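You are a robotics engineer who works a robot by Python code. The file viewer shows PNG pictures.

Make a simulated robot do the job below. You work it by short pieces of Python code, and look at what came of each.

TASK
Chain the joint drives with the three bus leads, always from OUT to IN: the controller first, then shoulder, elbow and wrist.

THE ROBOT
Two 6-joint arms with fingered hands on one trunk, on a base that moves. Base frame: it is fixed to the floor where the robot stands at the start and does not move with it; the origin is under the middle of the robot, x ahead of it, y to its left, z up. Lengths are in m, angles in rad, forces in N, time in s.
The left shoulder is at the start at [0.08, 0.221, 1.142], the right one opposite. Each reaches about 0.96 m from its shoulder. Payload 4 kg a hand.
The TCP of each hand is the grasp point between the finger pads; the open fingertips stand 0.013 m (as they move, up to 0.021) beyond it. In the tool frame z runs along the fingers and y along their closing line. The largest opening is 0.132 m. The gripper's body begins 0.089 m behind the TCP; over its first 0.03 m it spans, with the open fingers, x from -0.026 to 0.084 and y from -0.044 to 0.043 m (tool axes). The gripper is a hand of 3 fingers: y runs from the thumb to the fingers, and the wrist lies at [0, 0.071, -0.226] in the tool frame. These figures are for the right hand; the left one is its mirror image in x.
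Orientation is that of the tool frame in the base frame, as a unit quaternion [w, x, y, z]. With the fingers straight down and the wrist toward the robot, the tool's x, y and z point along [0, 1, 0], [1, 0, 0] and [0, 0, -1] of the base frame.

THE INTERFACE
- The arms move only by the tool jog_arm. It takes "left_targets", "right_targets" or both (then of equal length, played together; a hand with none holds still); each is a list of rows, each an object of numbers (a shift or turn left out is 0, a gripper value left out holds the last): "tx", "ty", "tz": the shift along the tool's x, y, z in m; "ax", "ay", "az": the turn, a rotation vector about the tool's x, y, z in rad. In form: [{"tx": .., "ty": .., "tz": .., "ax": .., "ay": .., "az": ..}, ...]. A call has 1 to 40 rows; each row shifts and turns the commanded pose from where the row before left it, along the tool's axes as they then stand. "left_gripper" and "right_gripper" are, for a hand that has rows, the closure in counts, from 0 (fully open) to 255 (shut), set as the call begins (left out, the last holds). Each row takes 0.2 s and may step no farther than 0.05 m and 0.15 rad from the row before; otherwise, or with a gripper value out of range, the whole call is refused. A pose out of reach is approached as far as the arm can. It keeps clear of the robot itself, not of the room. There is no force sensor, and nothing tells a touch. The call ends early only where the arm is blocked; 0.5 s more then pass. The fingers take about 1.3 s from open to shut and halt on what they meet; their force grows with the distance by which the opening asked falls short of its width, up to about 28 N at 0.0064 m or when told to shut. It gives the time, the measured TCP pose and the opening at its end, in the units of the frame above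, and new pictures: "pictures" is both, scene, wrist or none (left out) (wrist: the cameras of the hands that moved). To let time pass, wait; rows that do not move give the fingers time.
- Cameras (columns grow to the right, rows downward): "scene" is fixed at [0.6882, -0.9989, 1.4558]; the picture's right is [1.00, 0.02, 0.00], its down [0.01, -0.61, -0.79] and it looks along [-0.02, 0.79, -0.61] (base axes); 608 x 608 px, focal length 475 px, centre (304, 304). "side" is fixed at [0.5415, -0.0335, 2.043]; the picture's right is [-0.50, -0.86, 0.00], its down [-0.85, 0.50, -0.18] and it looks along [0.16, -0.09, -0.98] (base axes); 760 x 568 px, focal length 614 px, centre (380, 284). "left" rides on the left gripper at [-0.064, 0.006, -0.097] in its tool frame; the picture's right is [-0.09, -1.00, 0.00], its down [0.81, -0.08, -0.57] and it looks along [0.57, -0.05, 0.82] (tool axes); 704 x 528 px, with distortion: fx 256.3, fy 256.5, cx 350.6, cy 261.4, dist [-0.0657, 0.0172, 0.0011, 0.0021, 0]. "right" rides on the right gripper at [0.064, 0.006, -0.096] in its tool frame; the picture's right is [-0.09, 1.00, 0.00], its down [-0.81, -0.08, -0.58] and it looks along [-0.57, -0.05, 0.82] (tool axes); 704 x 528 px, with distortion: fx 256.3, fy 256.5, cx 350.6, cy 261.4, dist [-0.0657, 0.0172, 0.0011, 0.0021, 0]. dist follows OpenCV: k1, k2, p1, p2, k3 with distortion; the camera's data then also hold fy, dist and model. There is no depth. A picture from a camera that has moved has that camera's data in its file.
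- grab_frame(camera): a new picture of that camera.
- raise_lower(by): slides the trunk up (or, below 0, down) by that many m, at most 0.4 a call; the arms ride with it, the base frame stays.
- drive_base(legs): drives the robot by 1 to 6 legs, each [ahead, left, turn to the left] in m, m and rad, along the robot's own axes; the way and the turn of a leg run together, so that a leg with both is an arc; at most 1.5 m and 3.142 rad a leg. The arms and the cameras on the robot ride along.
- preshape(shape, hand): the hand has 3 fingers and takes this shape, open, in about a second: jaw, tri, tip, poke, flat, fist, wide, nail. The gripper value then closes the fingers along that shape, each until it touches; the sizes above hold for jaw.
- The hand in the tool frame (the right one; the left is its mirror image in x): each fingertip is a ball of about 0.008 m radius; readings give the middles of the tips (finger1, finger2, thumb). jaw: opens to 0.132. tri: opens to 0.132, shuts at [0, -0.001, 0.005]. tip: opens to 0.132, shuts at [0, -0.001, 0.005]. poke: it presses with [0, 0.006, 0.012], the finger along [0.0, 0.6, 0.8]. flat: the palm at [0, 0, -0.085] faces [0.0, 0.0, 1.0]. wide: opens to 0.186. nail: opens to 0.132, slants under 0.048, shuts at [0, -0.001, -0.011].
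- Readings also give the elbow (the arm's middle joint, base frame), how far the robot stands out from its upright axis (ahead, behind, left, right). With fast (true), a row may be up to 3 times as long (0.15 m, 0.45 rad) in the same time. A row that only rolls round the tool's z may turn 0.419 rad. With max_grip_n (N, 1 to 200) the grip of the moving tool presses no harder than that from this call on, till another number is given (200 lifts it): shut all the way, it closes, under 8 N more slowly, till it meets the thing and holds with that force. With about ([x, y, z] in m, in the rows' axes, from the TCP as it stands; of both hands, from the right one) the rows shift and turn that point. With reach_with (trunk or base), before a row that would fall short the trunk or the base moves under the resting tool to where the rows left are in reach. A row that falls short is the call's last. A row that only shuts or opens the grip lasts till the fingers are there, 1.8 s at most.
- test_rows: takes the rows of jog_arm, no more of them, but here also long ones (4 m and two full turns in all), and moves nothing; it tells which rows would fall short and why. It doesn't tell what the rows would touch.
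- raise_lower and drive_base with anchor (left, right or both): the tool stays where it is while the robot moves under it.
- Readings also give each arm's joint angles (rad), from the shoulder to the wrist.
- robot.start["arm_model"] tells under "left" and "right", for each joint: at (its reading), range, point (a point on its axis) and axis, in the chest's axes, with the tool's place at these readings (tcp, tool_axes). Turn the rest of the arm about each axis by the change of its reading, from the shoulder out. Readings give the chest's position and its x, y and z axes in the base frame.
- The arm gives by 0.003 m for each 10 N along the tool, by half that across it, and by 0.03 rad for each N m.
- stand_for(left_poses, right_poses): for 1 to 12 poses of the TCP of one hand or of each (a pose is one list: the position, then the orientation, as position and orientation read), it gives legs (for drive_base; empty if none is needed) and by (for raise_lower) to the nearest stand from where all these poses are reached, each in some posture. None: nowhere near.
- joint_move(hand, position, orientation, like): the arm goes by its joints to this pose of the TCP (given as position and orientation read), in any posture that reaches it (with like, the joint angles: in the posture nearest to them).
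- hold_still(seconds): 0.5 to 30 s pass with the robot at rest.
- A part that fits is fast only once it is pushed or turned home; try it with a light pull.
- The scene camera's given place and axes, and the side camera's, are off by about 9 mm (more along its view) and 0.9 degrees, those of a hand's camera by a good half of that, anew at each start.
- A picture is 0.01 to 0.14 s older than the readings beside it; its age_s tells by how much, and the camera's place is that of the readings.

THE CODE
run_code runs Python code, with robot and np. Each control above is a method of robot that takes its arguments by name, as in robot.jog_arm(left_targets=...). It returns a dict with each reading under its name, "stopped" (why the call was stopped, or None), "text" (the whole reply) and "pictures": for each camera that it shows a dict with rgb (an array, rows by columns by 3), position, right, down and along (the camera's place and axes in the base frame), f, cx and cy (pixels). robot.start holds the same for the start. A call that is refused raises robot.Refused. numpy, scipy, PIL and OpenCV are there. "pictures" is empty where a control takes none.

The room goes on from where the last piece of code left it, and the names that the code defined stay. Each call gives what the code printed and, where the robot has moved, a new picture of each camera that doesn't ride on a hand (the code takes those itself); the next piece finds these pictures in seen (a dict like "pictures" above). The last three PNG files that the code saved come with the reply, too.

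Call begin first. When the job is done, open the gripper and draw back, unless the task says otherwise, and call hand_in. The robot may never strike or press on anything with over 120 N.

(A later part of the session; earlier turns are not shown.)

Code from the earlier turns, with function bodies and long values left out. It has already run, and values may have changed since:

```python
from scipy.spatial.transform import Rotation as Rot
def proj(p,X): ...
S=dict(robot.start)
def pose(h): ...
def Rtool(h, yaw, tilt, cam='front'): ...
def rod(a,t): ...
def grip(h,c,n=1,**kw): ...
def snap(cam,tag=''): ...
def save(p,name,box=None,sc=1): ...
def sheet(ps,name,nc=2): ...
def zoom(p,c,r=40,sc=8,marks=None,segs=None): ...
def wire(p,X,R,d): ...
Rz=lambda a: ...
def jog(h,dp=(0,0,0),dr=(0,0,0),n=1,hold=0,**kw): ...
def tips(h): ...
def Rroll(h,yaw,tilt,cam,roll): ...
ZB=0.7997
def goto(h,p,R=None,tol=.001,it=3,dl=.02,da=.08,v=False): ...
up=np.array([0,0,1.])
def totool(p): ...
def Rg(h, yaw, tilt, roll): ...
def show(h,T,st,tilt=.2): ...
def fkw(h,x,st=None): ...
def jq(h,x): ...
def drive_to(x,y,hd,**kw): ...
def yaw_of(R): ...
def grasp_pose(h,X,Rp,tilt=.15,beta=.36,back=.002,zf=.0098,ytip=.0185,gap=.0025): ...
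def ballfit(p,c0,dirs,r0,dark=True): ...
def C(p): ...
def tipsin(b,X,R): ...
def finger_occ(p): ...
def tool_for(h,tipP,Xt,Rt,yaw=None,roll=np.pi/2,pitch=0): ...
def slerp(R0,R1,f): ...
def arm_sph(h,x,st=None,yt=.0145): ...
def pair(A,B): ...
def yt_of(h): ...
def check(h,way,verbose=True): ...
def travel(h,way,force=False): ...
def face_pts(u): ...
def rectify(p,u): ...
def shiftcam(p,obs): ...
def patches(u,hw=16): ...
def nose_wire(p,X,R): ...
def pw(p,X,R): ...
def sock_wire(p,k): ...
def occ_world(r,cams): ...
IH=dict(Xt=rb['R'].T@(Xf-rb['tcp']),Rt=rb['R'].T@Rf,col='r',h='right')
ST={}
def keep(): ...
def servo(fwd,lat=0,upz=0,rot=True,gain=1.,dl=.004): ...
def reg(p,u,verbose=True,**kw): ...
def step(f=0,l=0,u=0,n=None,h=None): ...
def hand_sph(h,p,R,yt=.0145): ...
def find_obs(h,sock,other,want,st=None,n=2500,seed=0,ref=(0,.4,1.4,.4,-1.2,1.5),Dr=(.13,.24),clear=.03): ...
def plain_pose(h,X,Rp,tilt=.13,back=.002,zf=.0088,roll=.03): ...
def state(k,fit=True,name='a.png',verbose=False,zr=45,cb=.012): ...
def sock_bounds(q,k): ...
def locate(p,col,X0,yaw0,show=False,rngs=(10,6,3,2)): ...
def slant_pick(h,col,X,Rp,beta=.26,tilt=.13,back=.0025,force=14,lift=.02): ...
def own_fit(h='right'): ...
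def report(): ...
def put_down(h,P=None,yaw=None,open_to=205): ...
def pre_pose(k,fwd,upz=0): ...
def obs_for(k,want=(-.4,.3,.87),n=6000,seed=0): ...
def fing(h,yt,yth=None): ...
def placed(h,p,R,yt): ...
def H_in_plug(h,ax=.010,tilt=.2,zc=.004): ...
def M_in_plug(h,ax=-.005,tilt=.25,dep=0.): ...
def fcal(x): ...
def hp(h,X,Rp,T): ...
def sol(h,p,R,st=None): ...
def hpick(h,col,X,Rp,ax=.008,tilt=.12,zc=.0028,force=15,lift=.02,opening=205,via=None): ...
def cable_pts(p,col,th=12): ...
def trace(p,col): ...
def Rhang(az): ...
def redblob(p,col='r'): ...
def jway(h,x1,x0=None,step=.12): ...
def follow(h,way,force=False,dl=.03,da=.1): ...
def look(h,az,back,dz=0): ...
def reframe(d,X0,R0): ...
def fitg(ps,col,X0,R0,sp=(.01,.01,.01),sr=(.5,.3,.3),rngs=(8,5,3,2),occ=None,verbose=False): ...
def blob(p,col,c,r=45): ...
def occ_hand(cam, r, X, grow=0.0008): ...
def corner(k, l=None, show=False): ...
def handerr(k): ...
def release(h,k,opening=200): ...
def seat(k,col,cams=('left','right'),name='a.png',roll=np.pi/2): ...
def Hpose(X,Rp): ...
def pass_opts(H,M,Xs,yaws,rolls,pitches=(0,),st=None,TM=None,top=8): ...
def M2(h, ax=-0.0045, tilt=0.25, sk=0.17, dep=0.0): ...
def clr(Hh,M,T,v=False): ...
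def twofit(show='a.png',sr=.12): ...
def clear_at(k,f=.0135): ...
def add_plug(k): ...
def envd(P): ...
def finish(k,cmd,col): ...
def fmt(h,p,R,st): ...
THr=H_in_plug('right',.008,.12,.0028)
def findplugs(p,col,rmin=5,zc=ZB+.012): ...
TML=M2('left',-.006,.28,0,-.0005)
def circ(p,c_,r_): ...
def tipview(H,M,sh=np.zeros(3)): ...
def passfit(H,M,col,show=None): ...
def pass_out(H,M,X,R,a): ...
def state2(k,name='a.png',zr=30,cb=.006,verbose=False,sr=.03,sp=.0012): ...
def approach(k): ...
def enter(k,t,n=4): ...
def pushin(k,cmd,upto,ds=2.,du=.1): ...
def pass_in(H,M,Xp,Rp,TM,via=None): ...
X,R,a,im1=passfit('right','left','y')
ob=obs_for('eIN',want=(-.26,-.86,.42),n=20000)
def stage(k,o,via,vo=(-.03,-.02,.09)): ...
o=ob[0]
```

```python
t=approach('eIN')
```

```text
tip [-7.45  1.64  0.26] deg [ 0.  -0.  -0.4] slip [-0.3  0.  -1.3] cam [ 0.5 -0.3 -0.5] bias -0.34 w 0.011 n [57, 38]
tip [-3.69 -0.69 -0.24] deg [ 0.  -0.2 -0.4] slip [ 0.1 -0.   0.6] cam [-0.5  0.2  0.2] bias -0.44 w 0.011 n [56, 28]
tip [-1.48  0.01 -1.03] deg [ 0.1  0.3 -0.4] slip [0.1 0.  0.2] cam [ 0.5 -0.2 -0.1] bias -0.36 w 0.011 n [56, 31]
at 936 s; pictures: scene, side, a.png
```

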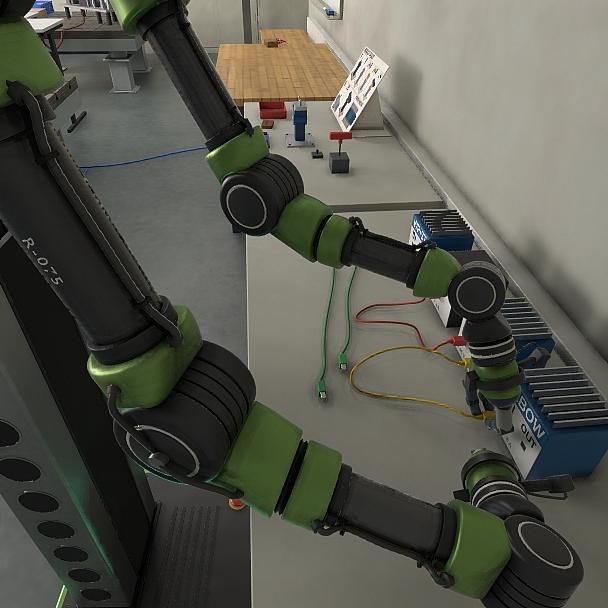

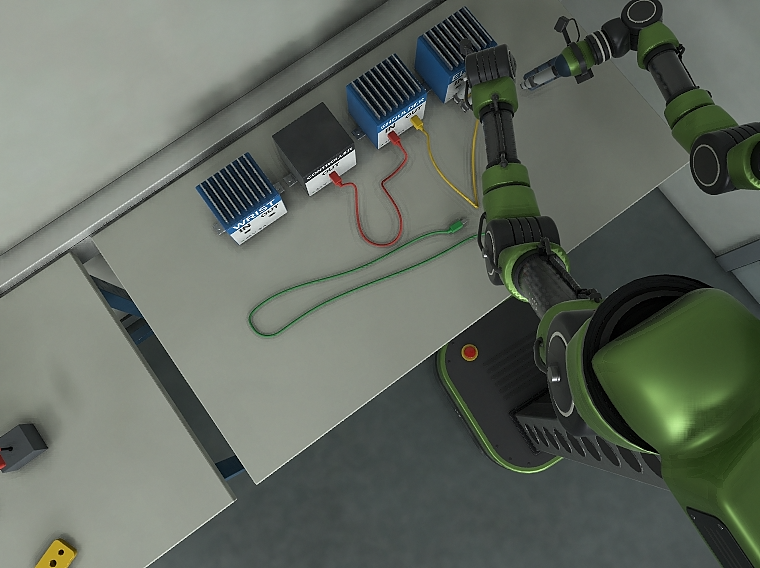

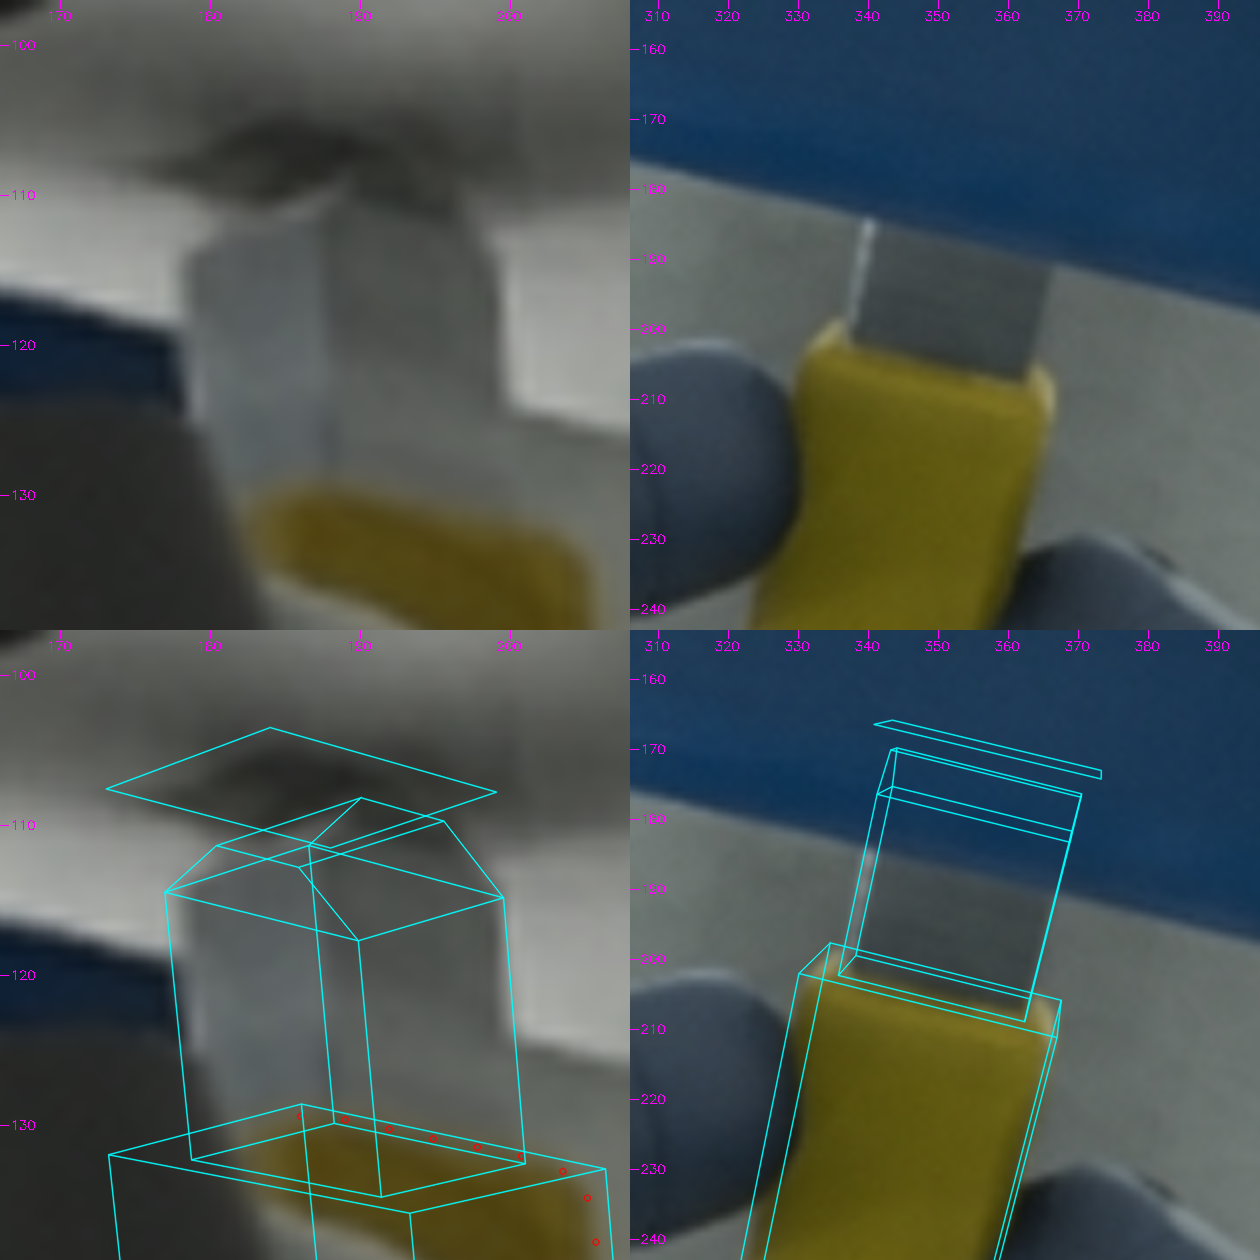

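```python
step(0,0,.8);t=state2('eIN',None);cmd=enter('eIN',t)
```

```text
tip [-1.34  0.37  0.06] deg [ 0.1 -0.3 -0.4] slip [ 0.1 -0.   0.6] cam [ 1.1 -0.1  0. ] bias -0.44 w 0.011 n [57, 33]
tip [-0.57 -0.52  0.48] deg [ 0.1  0.1 -0.3] slip [ 0.2 -0.   1. ] cam [-0.3  0.3  0.4] bias -0.50 w 0.011 n [56, 25]
depth -0.57 up 0.36 n 13 tcp [-32.8  -3.7   4.9] 0.011
tip [ 0.98 -0.44  0.28] deg [ 0.2 -0.2 -0.1] slip [0.2 0.  0.6] cam [ 0.3 -0.1  0. ] bias -0.44 w 0.011 n [58, 29]
depth 0.97 up 0.04 n 13 tcp [-31.3  -2.6   4.9] 0.011
tip [ 2.07  0.27 -0.4 ] deg [ 0.2  0.9 -0.3] slip [0.  0.1 0.5] cam [ 0.2 -0.   0.1] bias -0.54 w 0.0109 n [55, 28]
depth 1.85 up 0.18 n 14 tcp [-30.5  -2.9   4.4] 0.0109
tip [ 3.03  0.71 -0.5 ] deg [ 0.   0.3 -1. ] slip [-0.1 -0.   0.9] cam [ 1.4 -0.1  0.2] bias -0.77 w 0.0109 n [46, 30]
depth 2.57 up 0.34 n 14 tcp [-30.4  -2.4   4.1] 0.0109
cmd 4.660097164953816
at 941 s; pictures: scene, side, a.png
```

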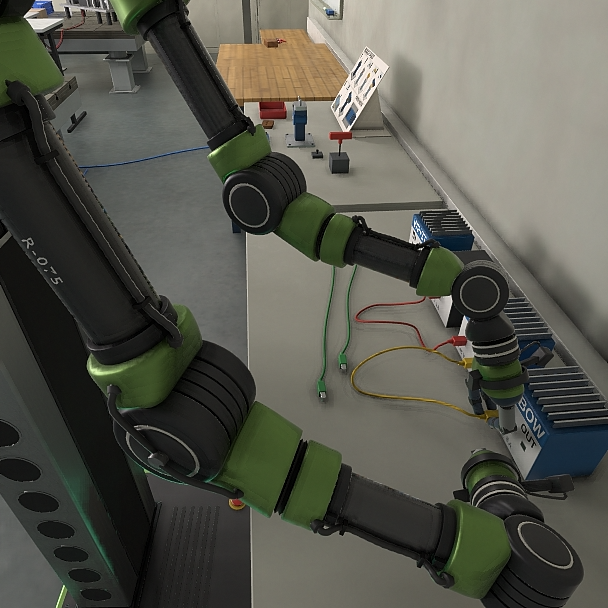

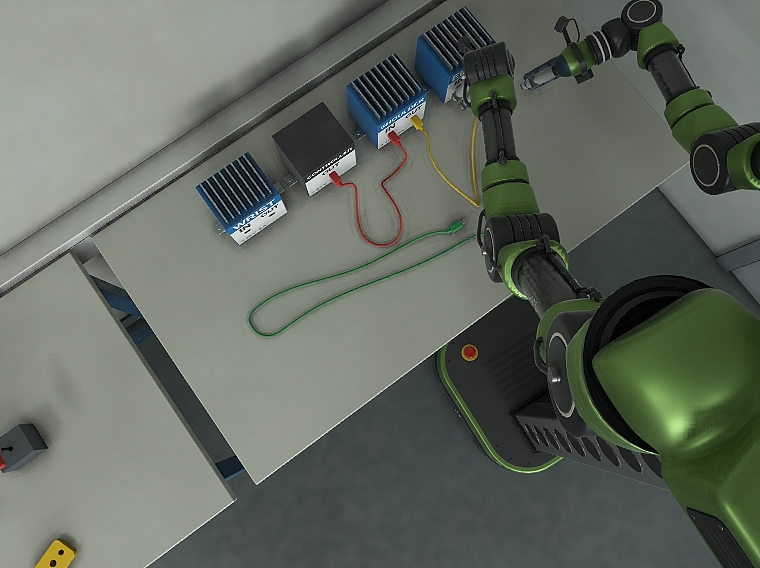

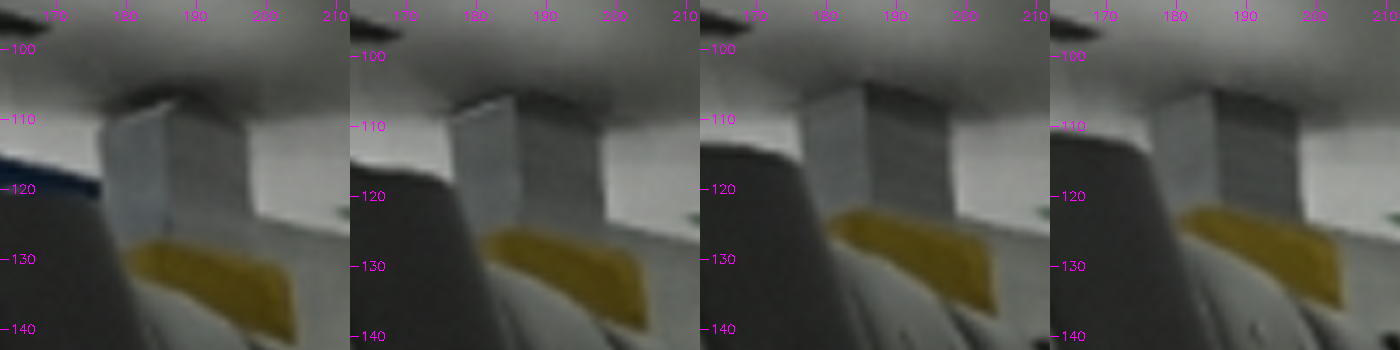

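```python
cmd=pushin('eIN',cmd,8)
if ST['cx'][0]+13.5>4.5: cmd=pushin('eIN',cmd,18)
```

```text
cmd 6.7 [ 4.5 -0.2 -2. ] [ 0.1  0.4 -0.1] depth 3.47 up 0.43 n 14 tcp [-29.6  -2.3   3.8] 0.0109
cmd 8.7 [ 7.5  0.3 -0.7] [ 0.1  0.4 -0.1] depth 5.61 up 0.54 n 14 tcp [-26.6  -1.8   5.1] 0.0109
cmd 10.7 [ 8.1 -0.9 -0.8] [ 0.1  0.5 -0.1] depth 7.00 up 0.69 n 13 tcp [-25.9  -3.    5. ] 0.0109
cmd 12.7 [10.2  0.  -2.7] [ 0.2  0.6 -0.1] depth 8.18 up 0.15 n 13 tcp [-23.8  -2.1   3.2] 0.0109
cmd 14.7 [11.2 -0.8 -2.5] [0.2 0.6 0. ] depth 9.05 up 0.24 n 13 tcp [-22.8  -3.1   3.4] 0.0109
cmd 16.7 [16.  -0.3 -1.6] [ 0.2  0.6 -0.1] depth 12.72 up 0.40 n 13 tcp [-18.   -2.5   4.3] 0.0109
cmd 18.7 [15.9 -0.4 -2.2] [0.2 0.6 0. ] depth 13.09 up 0.19 n 13 tcp [-18.2  -2.7   3.7] 0.011
at 949 s; pictures: scene, side, a.png
```

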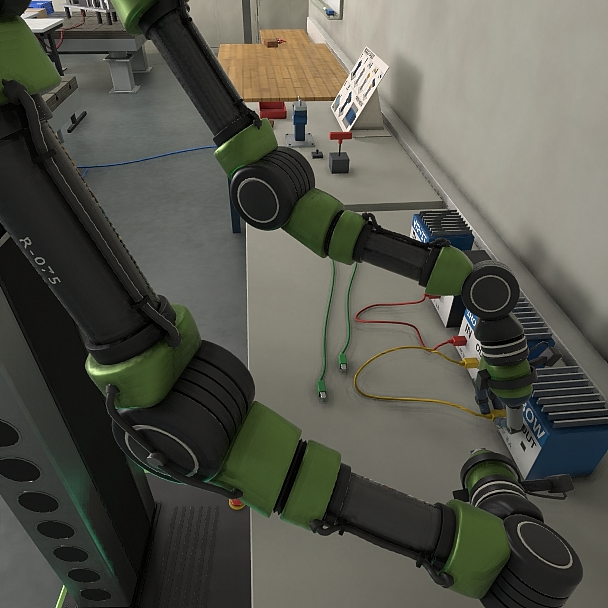

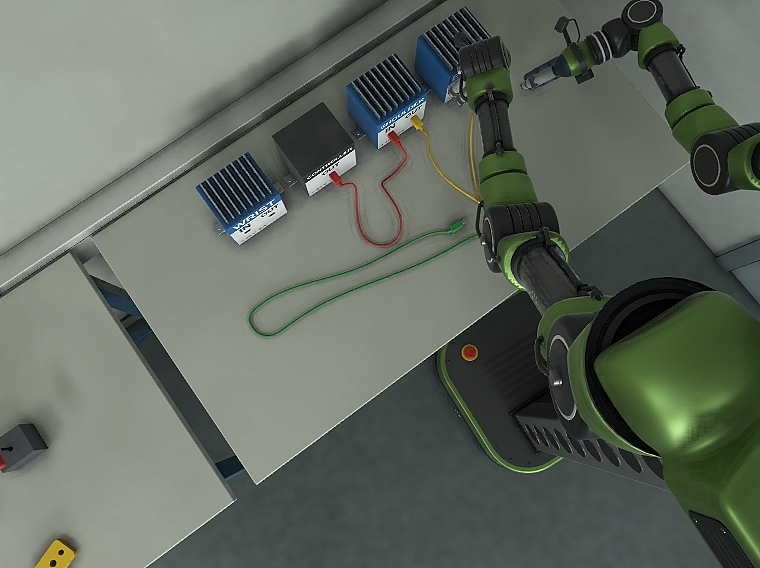

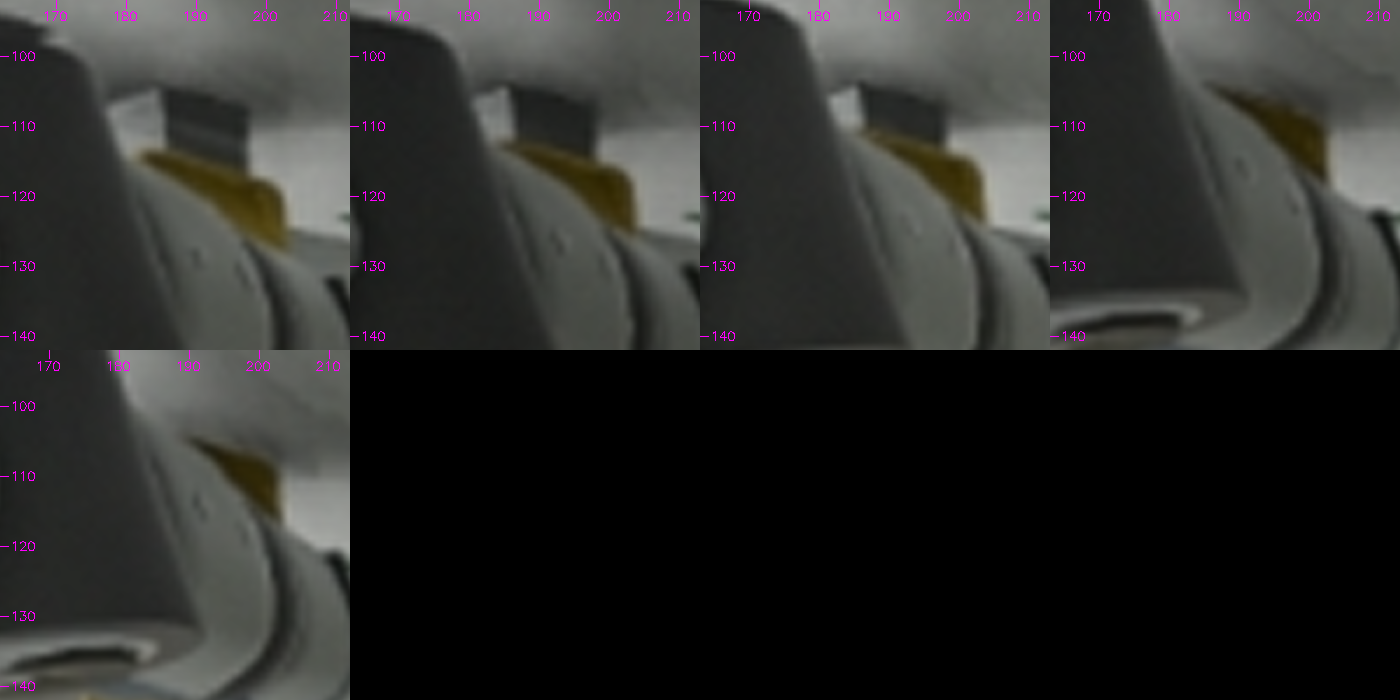

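```python
finish('eIN',cmd-.7,'y')
```

```text
[15.7 -0.2 -1. ]
pull [13.3  0.2  0.4] depth 12.83 up 0.75 n 13 tcp [-20.8  -2.    6.1] 0.0106
eIN shoulder gap/left/up [-0.7   0.24  0.39] [1.3 1.  0. ]
at 957 s; pictures: scene, side, a.png, b.png
```

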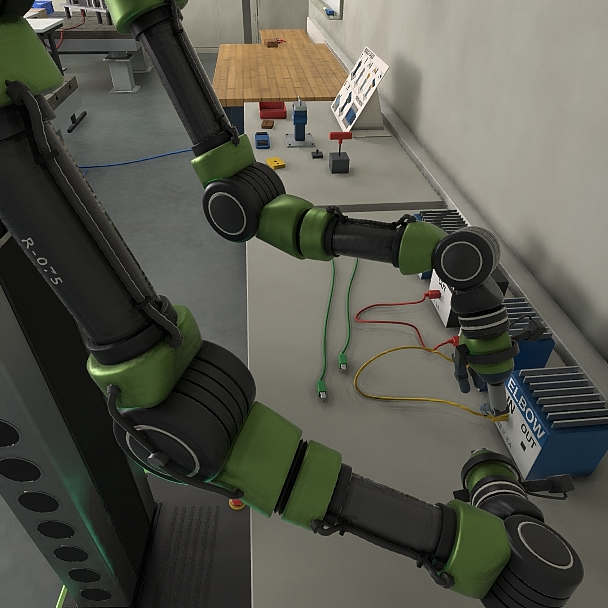

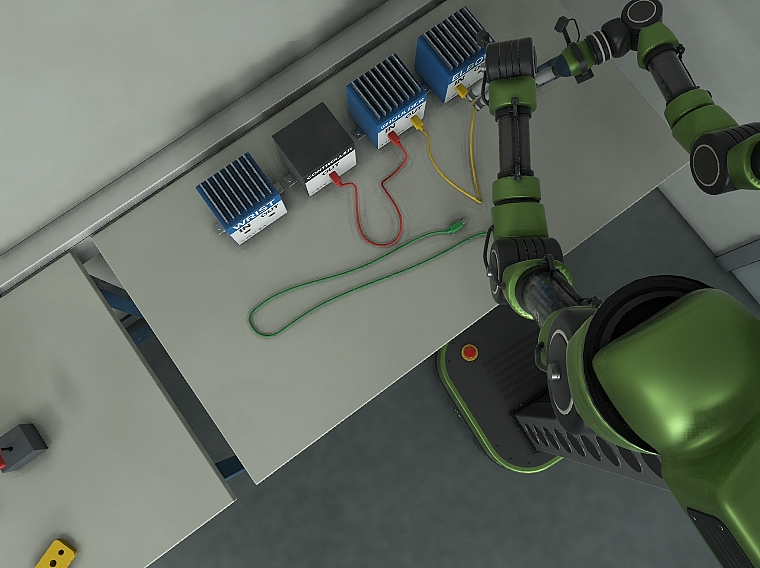

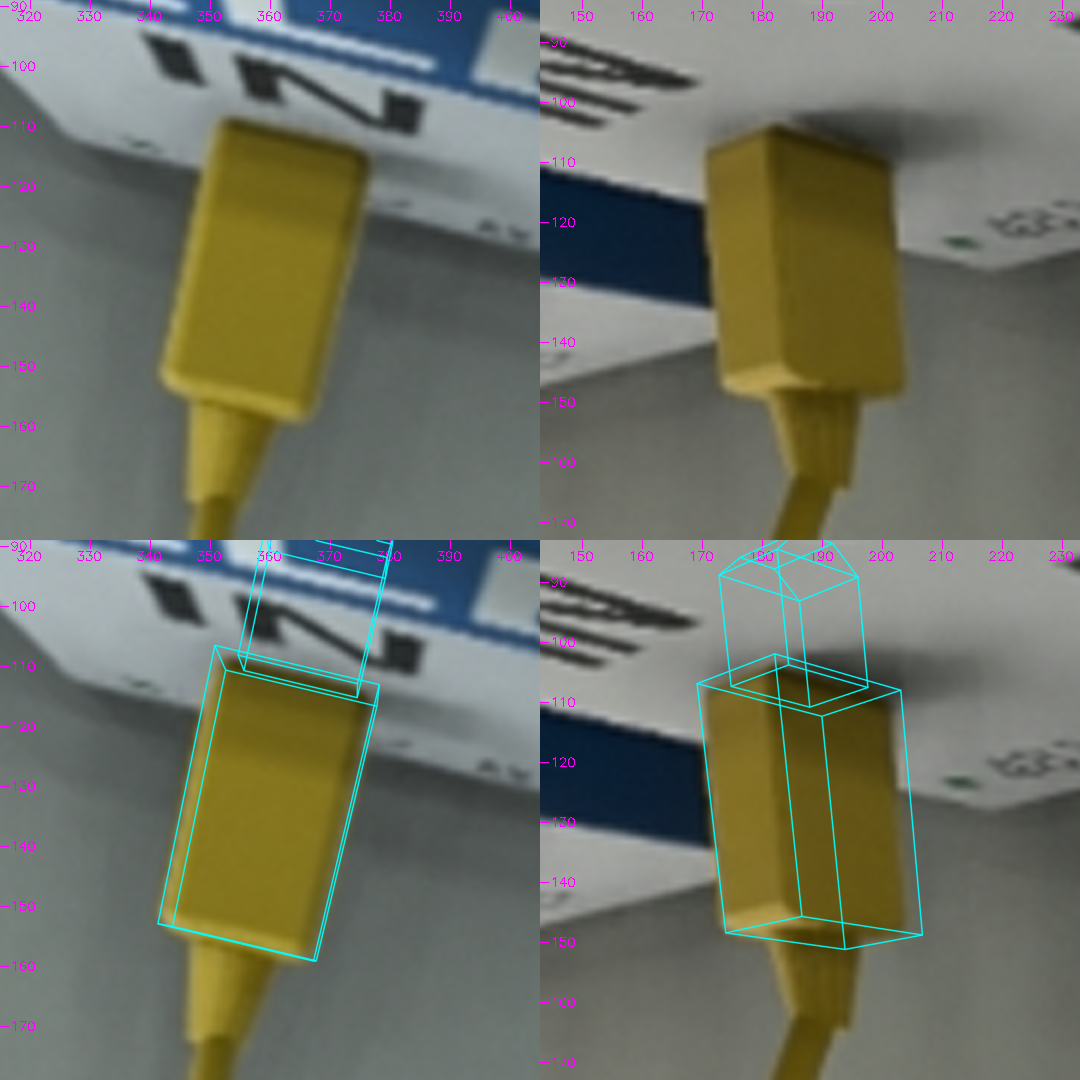

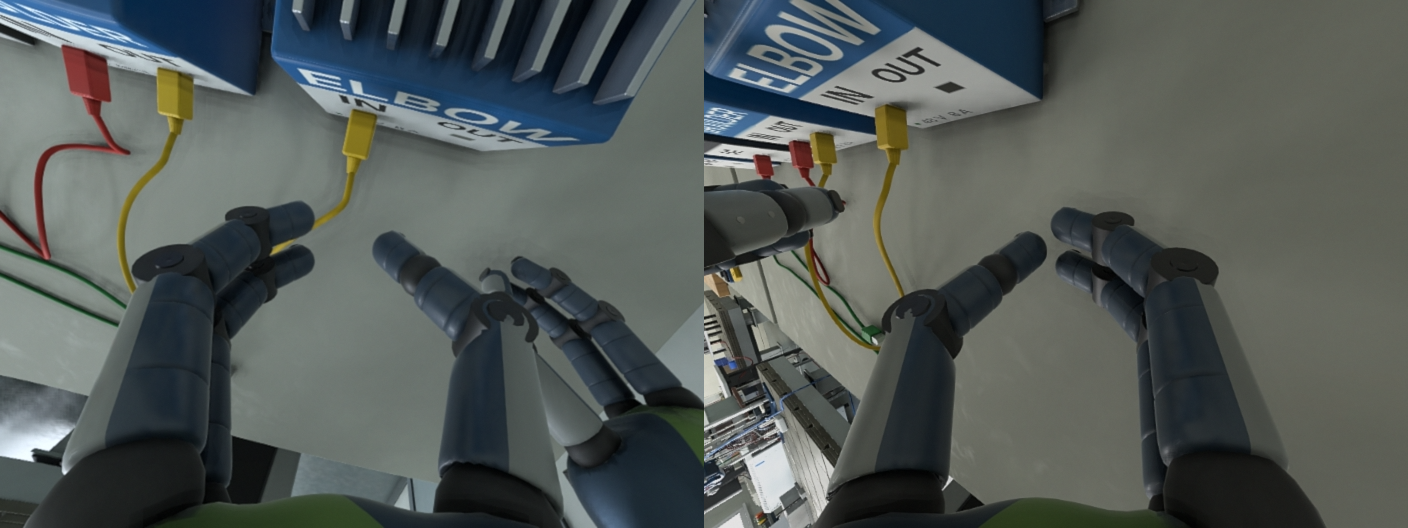

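```python
print(travel('right',[(pose('right')[0]+[-.04,-.02,.1],pose('right')[1]),((.86,-.72,1.0),Rtool('right',-.1,.4))]))
print(travel('left',[((.90,-.45,1.0),pose('left')[1]),((.87,-.3,1.04),Rtool('left',-.1,.5))]))
r=drive_to(.31,-.16,S['robot x, y, heading'][2]);print(r['stopped'],pose('left')[0],pose('right')[0])
G,R=hp('right',np.array([.71,-.42,ZB+.008]),Rz(-1.57),THr);print(fmt('right',G,R,None))
grip('right',205,max_grip_n=200)
print(travel('right',[((.76,-.43,.95),Rtool('right',-.8,.1)),(G+.065*up+[0,.01,0],R)]))
a=C(snap('right'));print(findplugs(a,'g'));save(a,'a.png')
```

```text
right path: env 0.045 other 0.043 joint 0.18 j6 1.68 [ 0.31 -0.1   2.13  0.77 -1.73  1.49]
True
left path: env 0.052 other 0.114 joint 0.28 j6 1.22 [ 0.07 -0.05  2.18  0.79 -1.72  1.48]
True
base [0.3103, -0.1612, 0.027] [0.3117, -0.1604, 1.4669]
None [0.809  0.0137 1.0415] [ 0.8022 -0.4048  0.998 ]
[([0.33, -0.32, 1.83, 0.37, -0.88, 2.74], 0.09)]
right path: env 0.065 other 0.269 joint 0.15 j6 1.04 [ 0.29 -0.35  2.03  0.3  -1.04  2.86]
True
[(array([ 0.7219, -0.4237,  0.8117]), array([329., 183.]), np.int32(420)), (array([ 0.5268, -0.4038,  0.8117]), array([615., 190.]), np.int32(161)), (array([ 0.7193, -0.4083,  0.8117]), array([336., 204.]), np.int32(1))]
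at 973 s; pictures: scene, side, a.png
```

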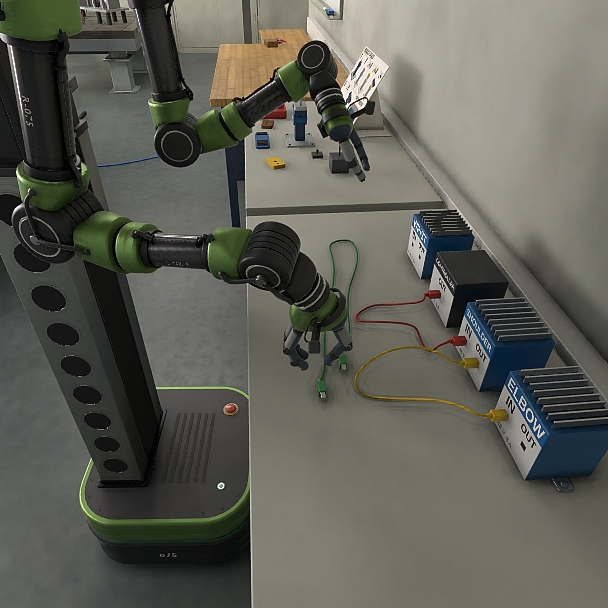

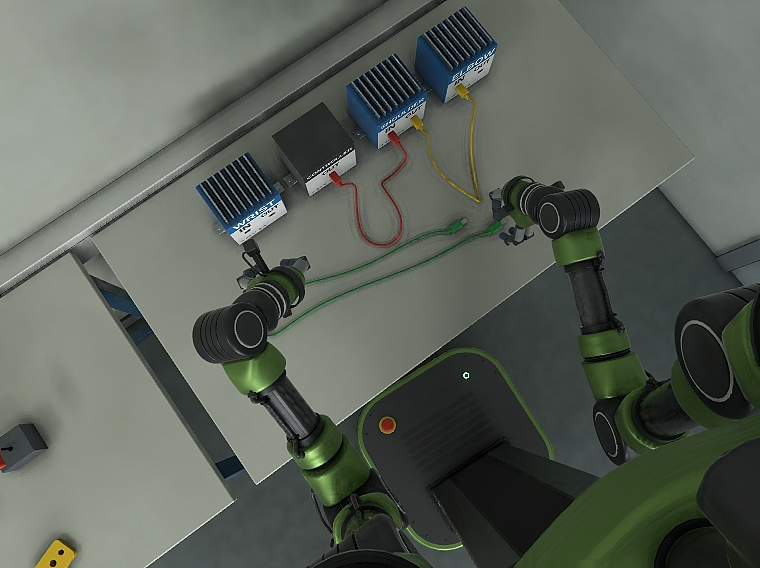

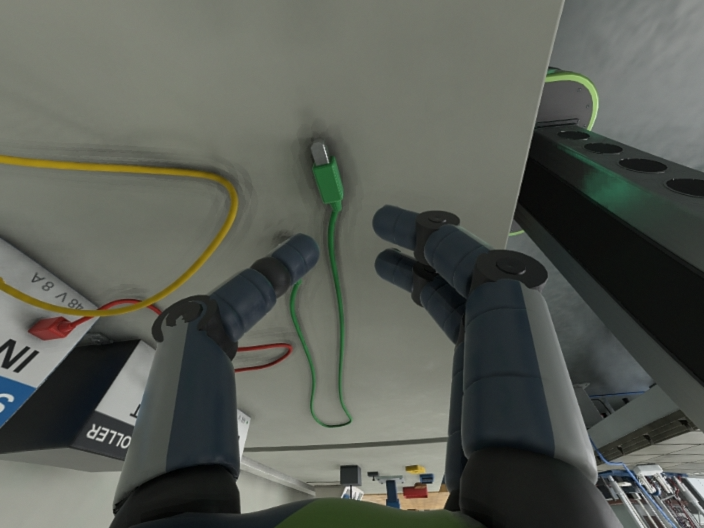

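```python
G2=locate(a,'g',np.array([.7219,-.4237,0]),-1.45);sheet([zoom(a,proj(a,G2[0]),40,6,segs=pw(a,*G2))],'b.png',1)
print(hpick('right','g',*G2,zc=.0024));d=own_fit('right')
```

```text
X [ 0.7225 -0.4244  0.8077] ypr [-1.4341  0.      0.    ] d [0.0255 0.0135 0.016 ] n 90 med 0.11
right path: env 0.044 other 0.266 joint 0.27 j6 1.05 [ 0.36 -0.28  1.92  0.43 -1.07  2.62]
X [ 0.7212 -0.4257  0.8077] ypr [-1.4443  0.      0.    ] d [0.0255 0.0135 0.016 ] n 98 med 0.41
before [[19.0, -19.3, 1.8], [-4.2, -20.2, 4.3], [7.9, 22.6, 4.3]]
X [ 0.7214 -0.4236  0.8077] ypr [-1.5498  0.      0.    ] d [0.0255 0.0135 0.016 ] n 50 med 0.33
closed [[21.2, -9.7, 1.3], [-3.2, -12.8, 2.7], [6.1, 12.2, 3.3]] 0.0082
lifted 0.0083
True
own fit shift [0.1 0.5 0.3] [5.9 0.5 0.9]
in-grasp roll -5.9 tilt -6.5 tips [[20.9, -10.4, 2.3], [-3.6, -12.9, 3.7], [6.2, 11.9, 1.8]]
at 982 s; pictures: scene, side, b.png, a.png
```

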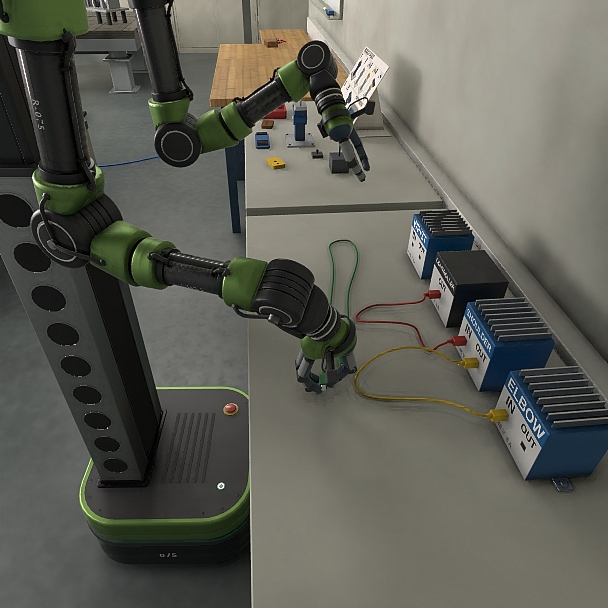

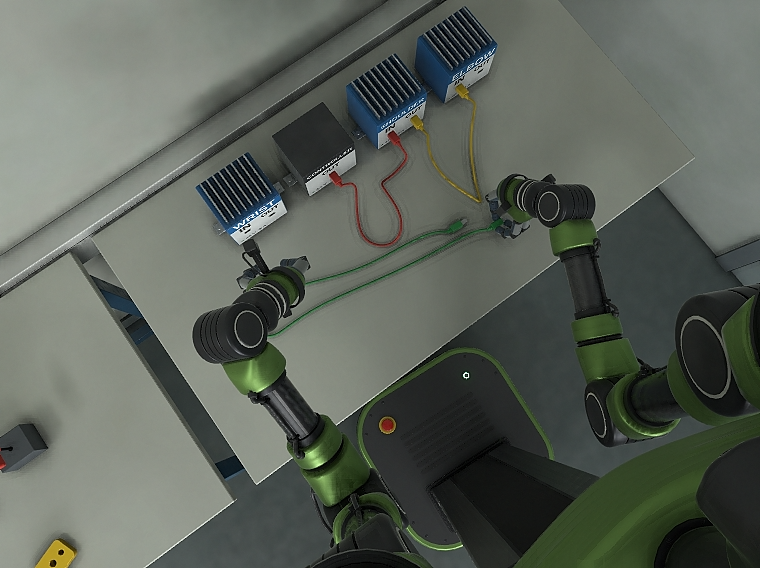

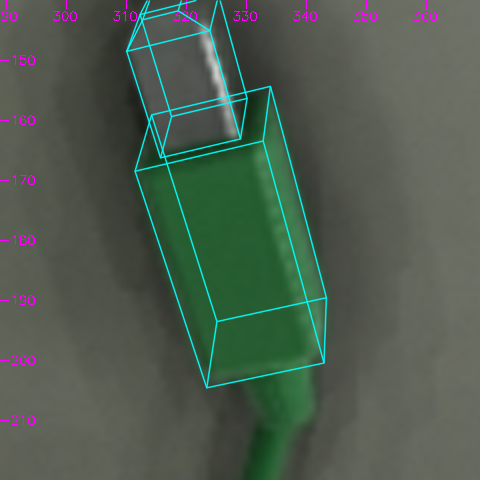

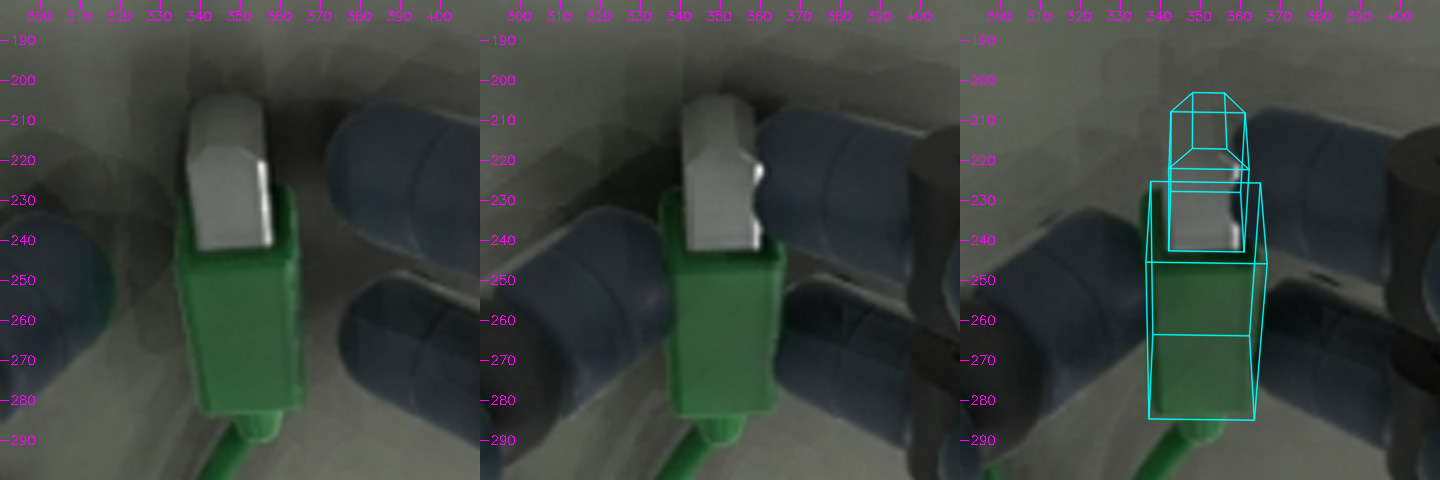

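```python
print(travel('right',[Hpose(np.array([.72,-.45,.86]),Rz(-1.35))]))
r=drive_to(.31,-.32,S['robot x, y, heading'][2]);print(r['stopped'],pose('left')[0],pose('right')[0],S['right_grip_width'])
save(snap('right'),'a.png')
```

```text
right path: env 0.031 other 0.268 joint 0.46 j6 1.11 [ 0.42 -0.18  1.88  0.47 -1.3   2.46]
True
base [0.3066, -0.3192, 0.023] [0.3124, -0.3243, 1.4669]
None [ 0.8106 -0.1514  1.0431] [ 0.7207 -0.6199  0.8656] 0.0082
at 985 s; pictures: scene, side, a.png
```

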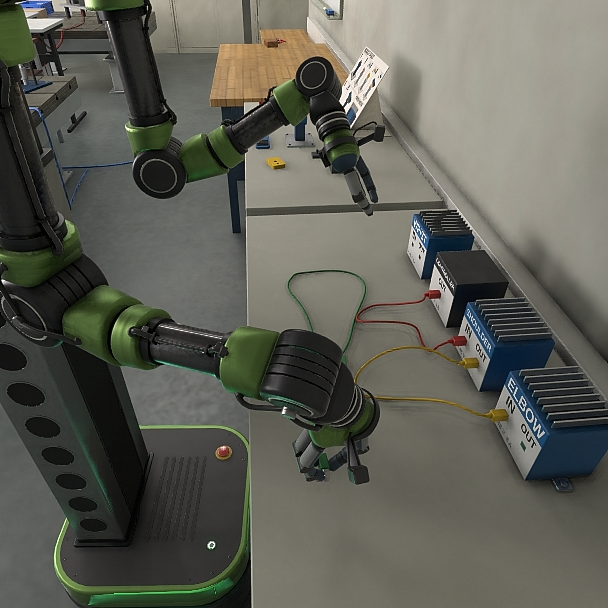

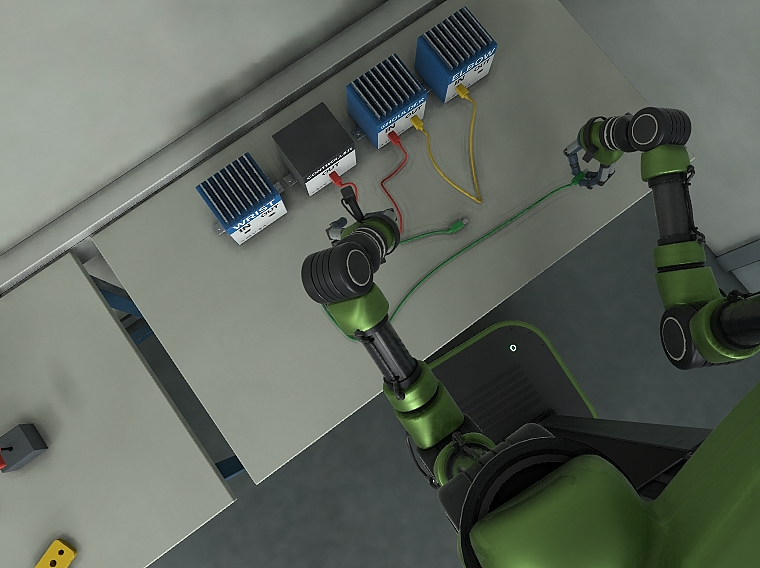

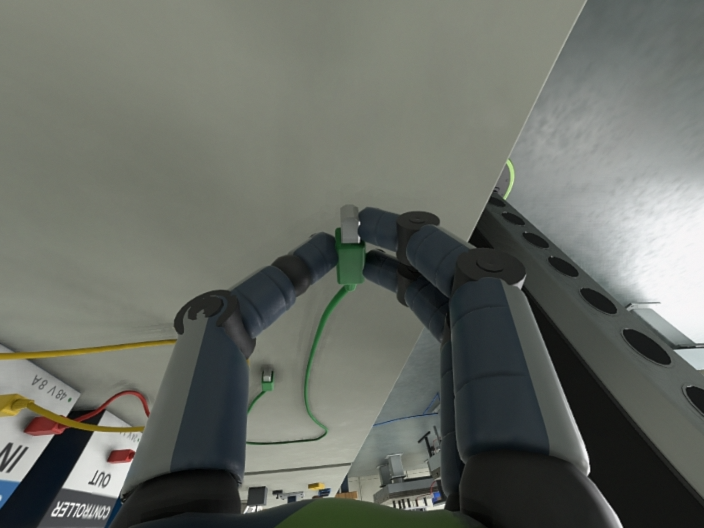

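```python
print(travel('right',[Hpose(np.array([.76,-.65,.89]),Rz(-1.0)),Hpose(np.array([.84,-.62,.93]),Rz(-.5)@rod([1,0,0],.3))]))
r=drive_to(.38,-.5,S['robot x, y, heading'][2],anchor='right');print(r['stopped'],pose('right')[0],pose('left')[0],S['right_grip_width'])
d=own_fit('right')
po_=pass_opts('right','left',[(.86,-.58,.95),(.86,-.55,.95)],(-.5,-.3),(.8,1.0),TM=TML,top=4)
```

```text
right path: env 0.058 other 0.277 joint 0.22 j6 1.37 [ 0.46  0.24  1.54  0.92 -1.79  1.78]
True
base [0.3854, -0.5034, 0.028] [0.3861, -0.5019, 1.4668]
None [ 0.8434 -0.6294  0.9357] [ 0.885  -0.3334  1.0419] 0.0075
own fit shift [ 0.5  0.7 -0.1] [-5.8 -0.1  0.6]
in-grasp roll -0.1 tilt -6.6 tips [[19.9, -11.3, 2.2], [-3.9, -13.6, 4.5], [6.1, 12.2, 3.7]]
(np.float64(0.37), np.float64(0.119), [0.86, -0.55, 0.95], -0.3, 0.8, 0, array([ 0.14, -0.03,  1.63,  1.49, -1.54,  1.62]), array([-0.16,  0.05,  1.53,  1.49, -1.52,  1.38]))
(np.float64(0.31), np.float64(0.122), [0.86, -0.55, 0.95], -0.3, 1.0, 0, array([ 0.19, -0.02,  1.49,  1.69, -1.6 ,  1.46]), array([-0.22,  0.04,  1.66,  1.28, -1.49,  1.48]))
(np.float64(0.29), np.float64(0.119), [0.86, -0.58, 0.95], -0.3, 0.8, 0, array([ 0.22, -0.02,  1.62,  1.49, -1.62,  1.62]), array([-0.23,  0.06,  1.51,  1.49, -1.45,  1.39]))
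(np.float64(0.27), np.float64(0.122), [0.86, -0.58, 0.95], -0.5, 1.0, 0, array([ 0.27, -0.13,  1.6 ,  1.7 , -1.48,  1.45]), array([-0.27,  0.16,  1.51,  1.3 , -1.62,  1.41]))
at 993 s; pictures: scene, side
```

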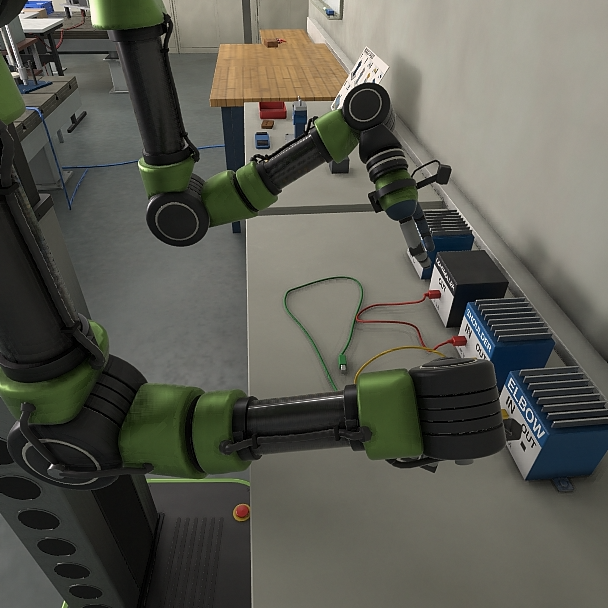

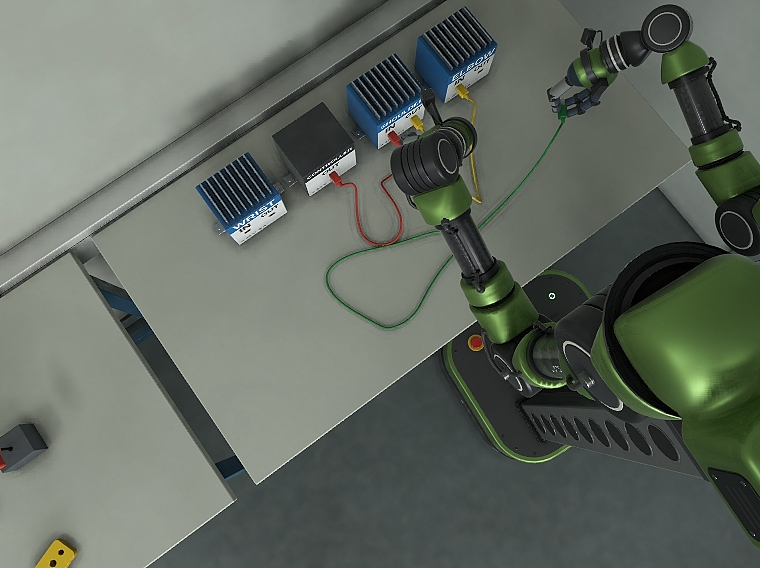

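```python
Hh=placed('right',*Hpose(np.zeros(3),np.eye(3)),.012)
for ax in(-.006,-.007): print([float(c_[0]) for c_ in clr(Hh,'left',M2('left',ax,.28,0,-.0005))])
res=pass_in('right','left',np.array([.85,-.58,.95]),Rz(-.3)@rod([1,0,0],.8),M2('left',-.0065,.28,0,-.0005))
```

```text
[1.4, 2.6, 2.8, 2.3, 3.0]
[1.6, 3.6, 3.7, 3.2, 4.0]
clear [1.5, 3.1, 3.3, 2.8, 3.5]
right path: env 0.120 other 0.193 joint 0.38 j6 1.54 [ 0.23 -0.05  1.65  1.49 -1.62  1.62]
left path: env 0.135 other 0.034 joint 0.28 j6 1.60 [-0.09 -0.    1.75  1.5  -1.6   1.55]
shift [-0.7 -0.5 -0.1] turn [-2.3 -0.9  0.4] bias [-0.07  0.47] M tips [[-1.7, 35.2, -19.2], [-23.6, 28.7, -19.2], [-12.8, 31.0, 26.2]] w 0.0081 0.0288
shift [-0.  -0.4 -0.5] turn [-1.3 -0.5  1.3] bias [-0.51  0.52] M tips [[0.7, 12.3, -23.0], [-21.2, 5.6, -23.0], [-11.3, 10.6, 22.4]] w 0.0081 0.0288
shift [ 0.4 -0.3 -0.7] turn [-0.9 -1.2  0.4] bias [-0.4   0.54] M tips [[4.1, 2.1, -22.6], [-17.6, -4.9, -22.4], [-7.3, 0.6, 22.9]] w 0.0081 0.0288
at 1004 s; pictures: scene, side, a.png
```

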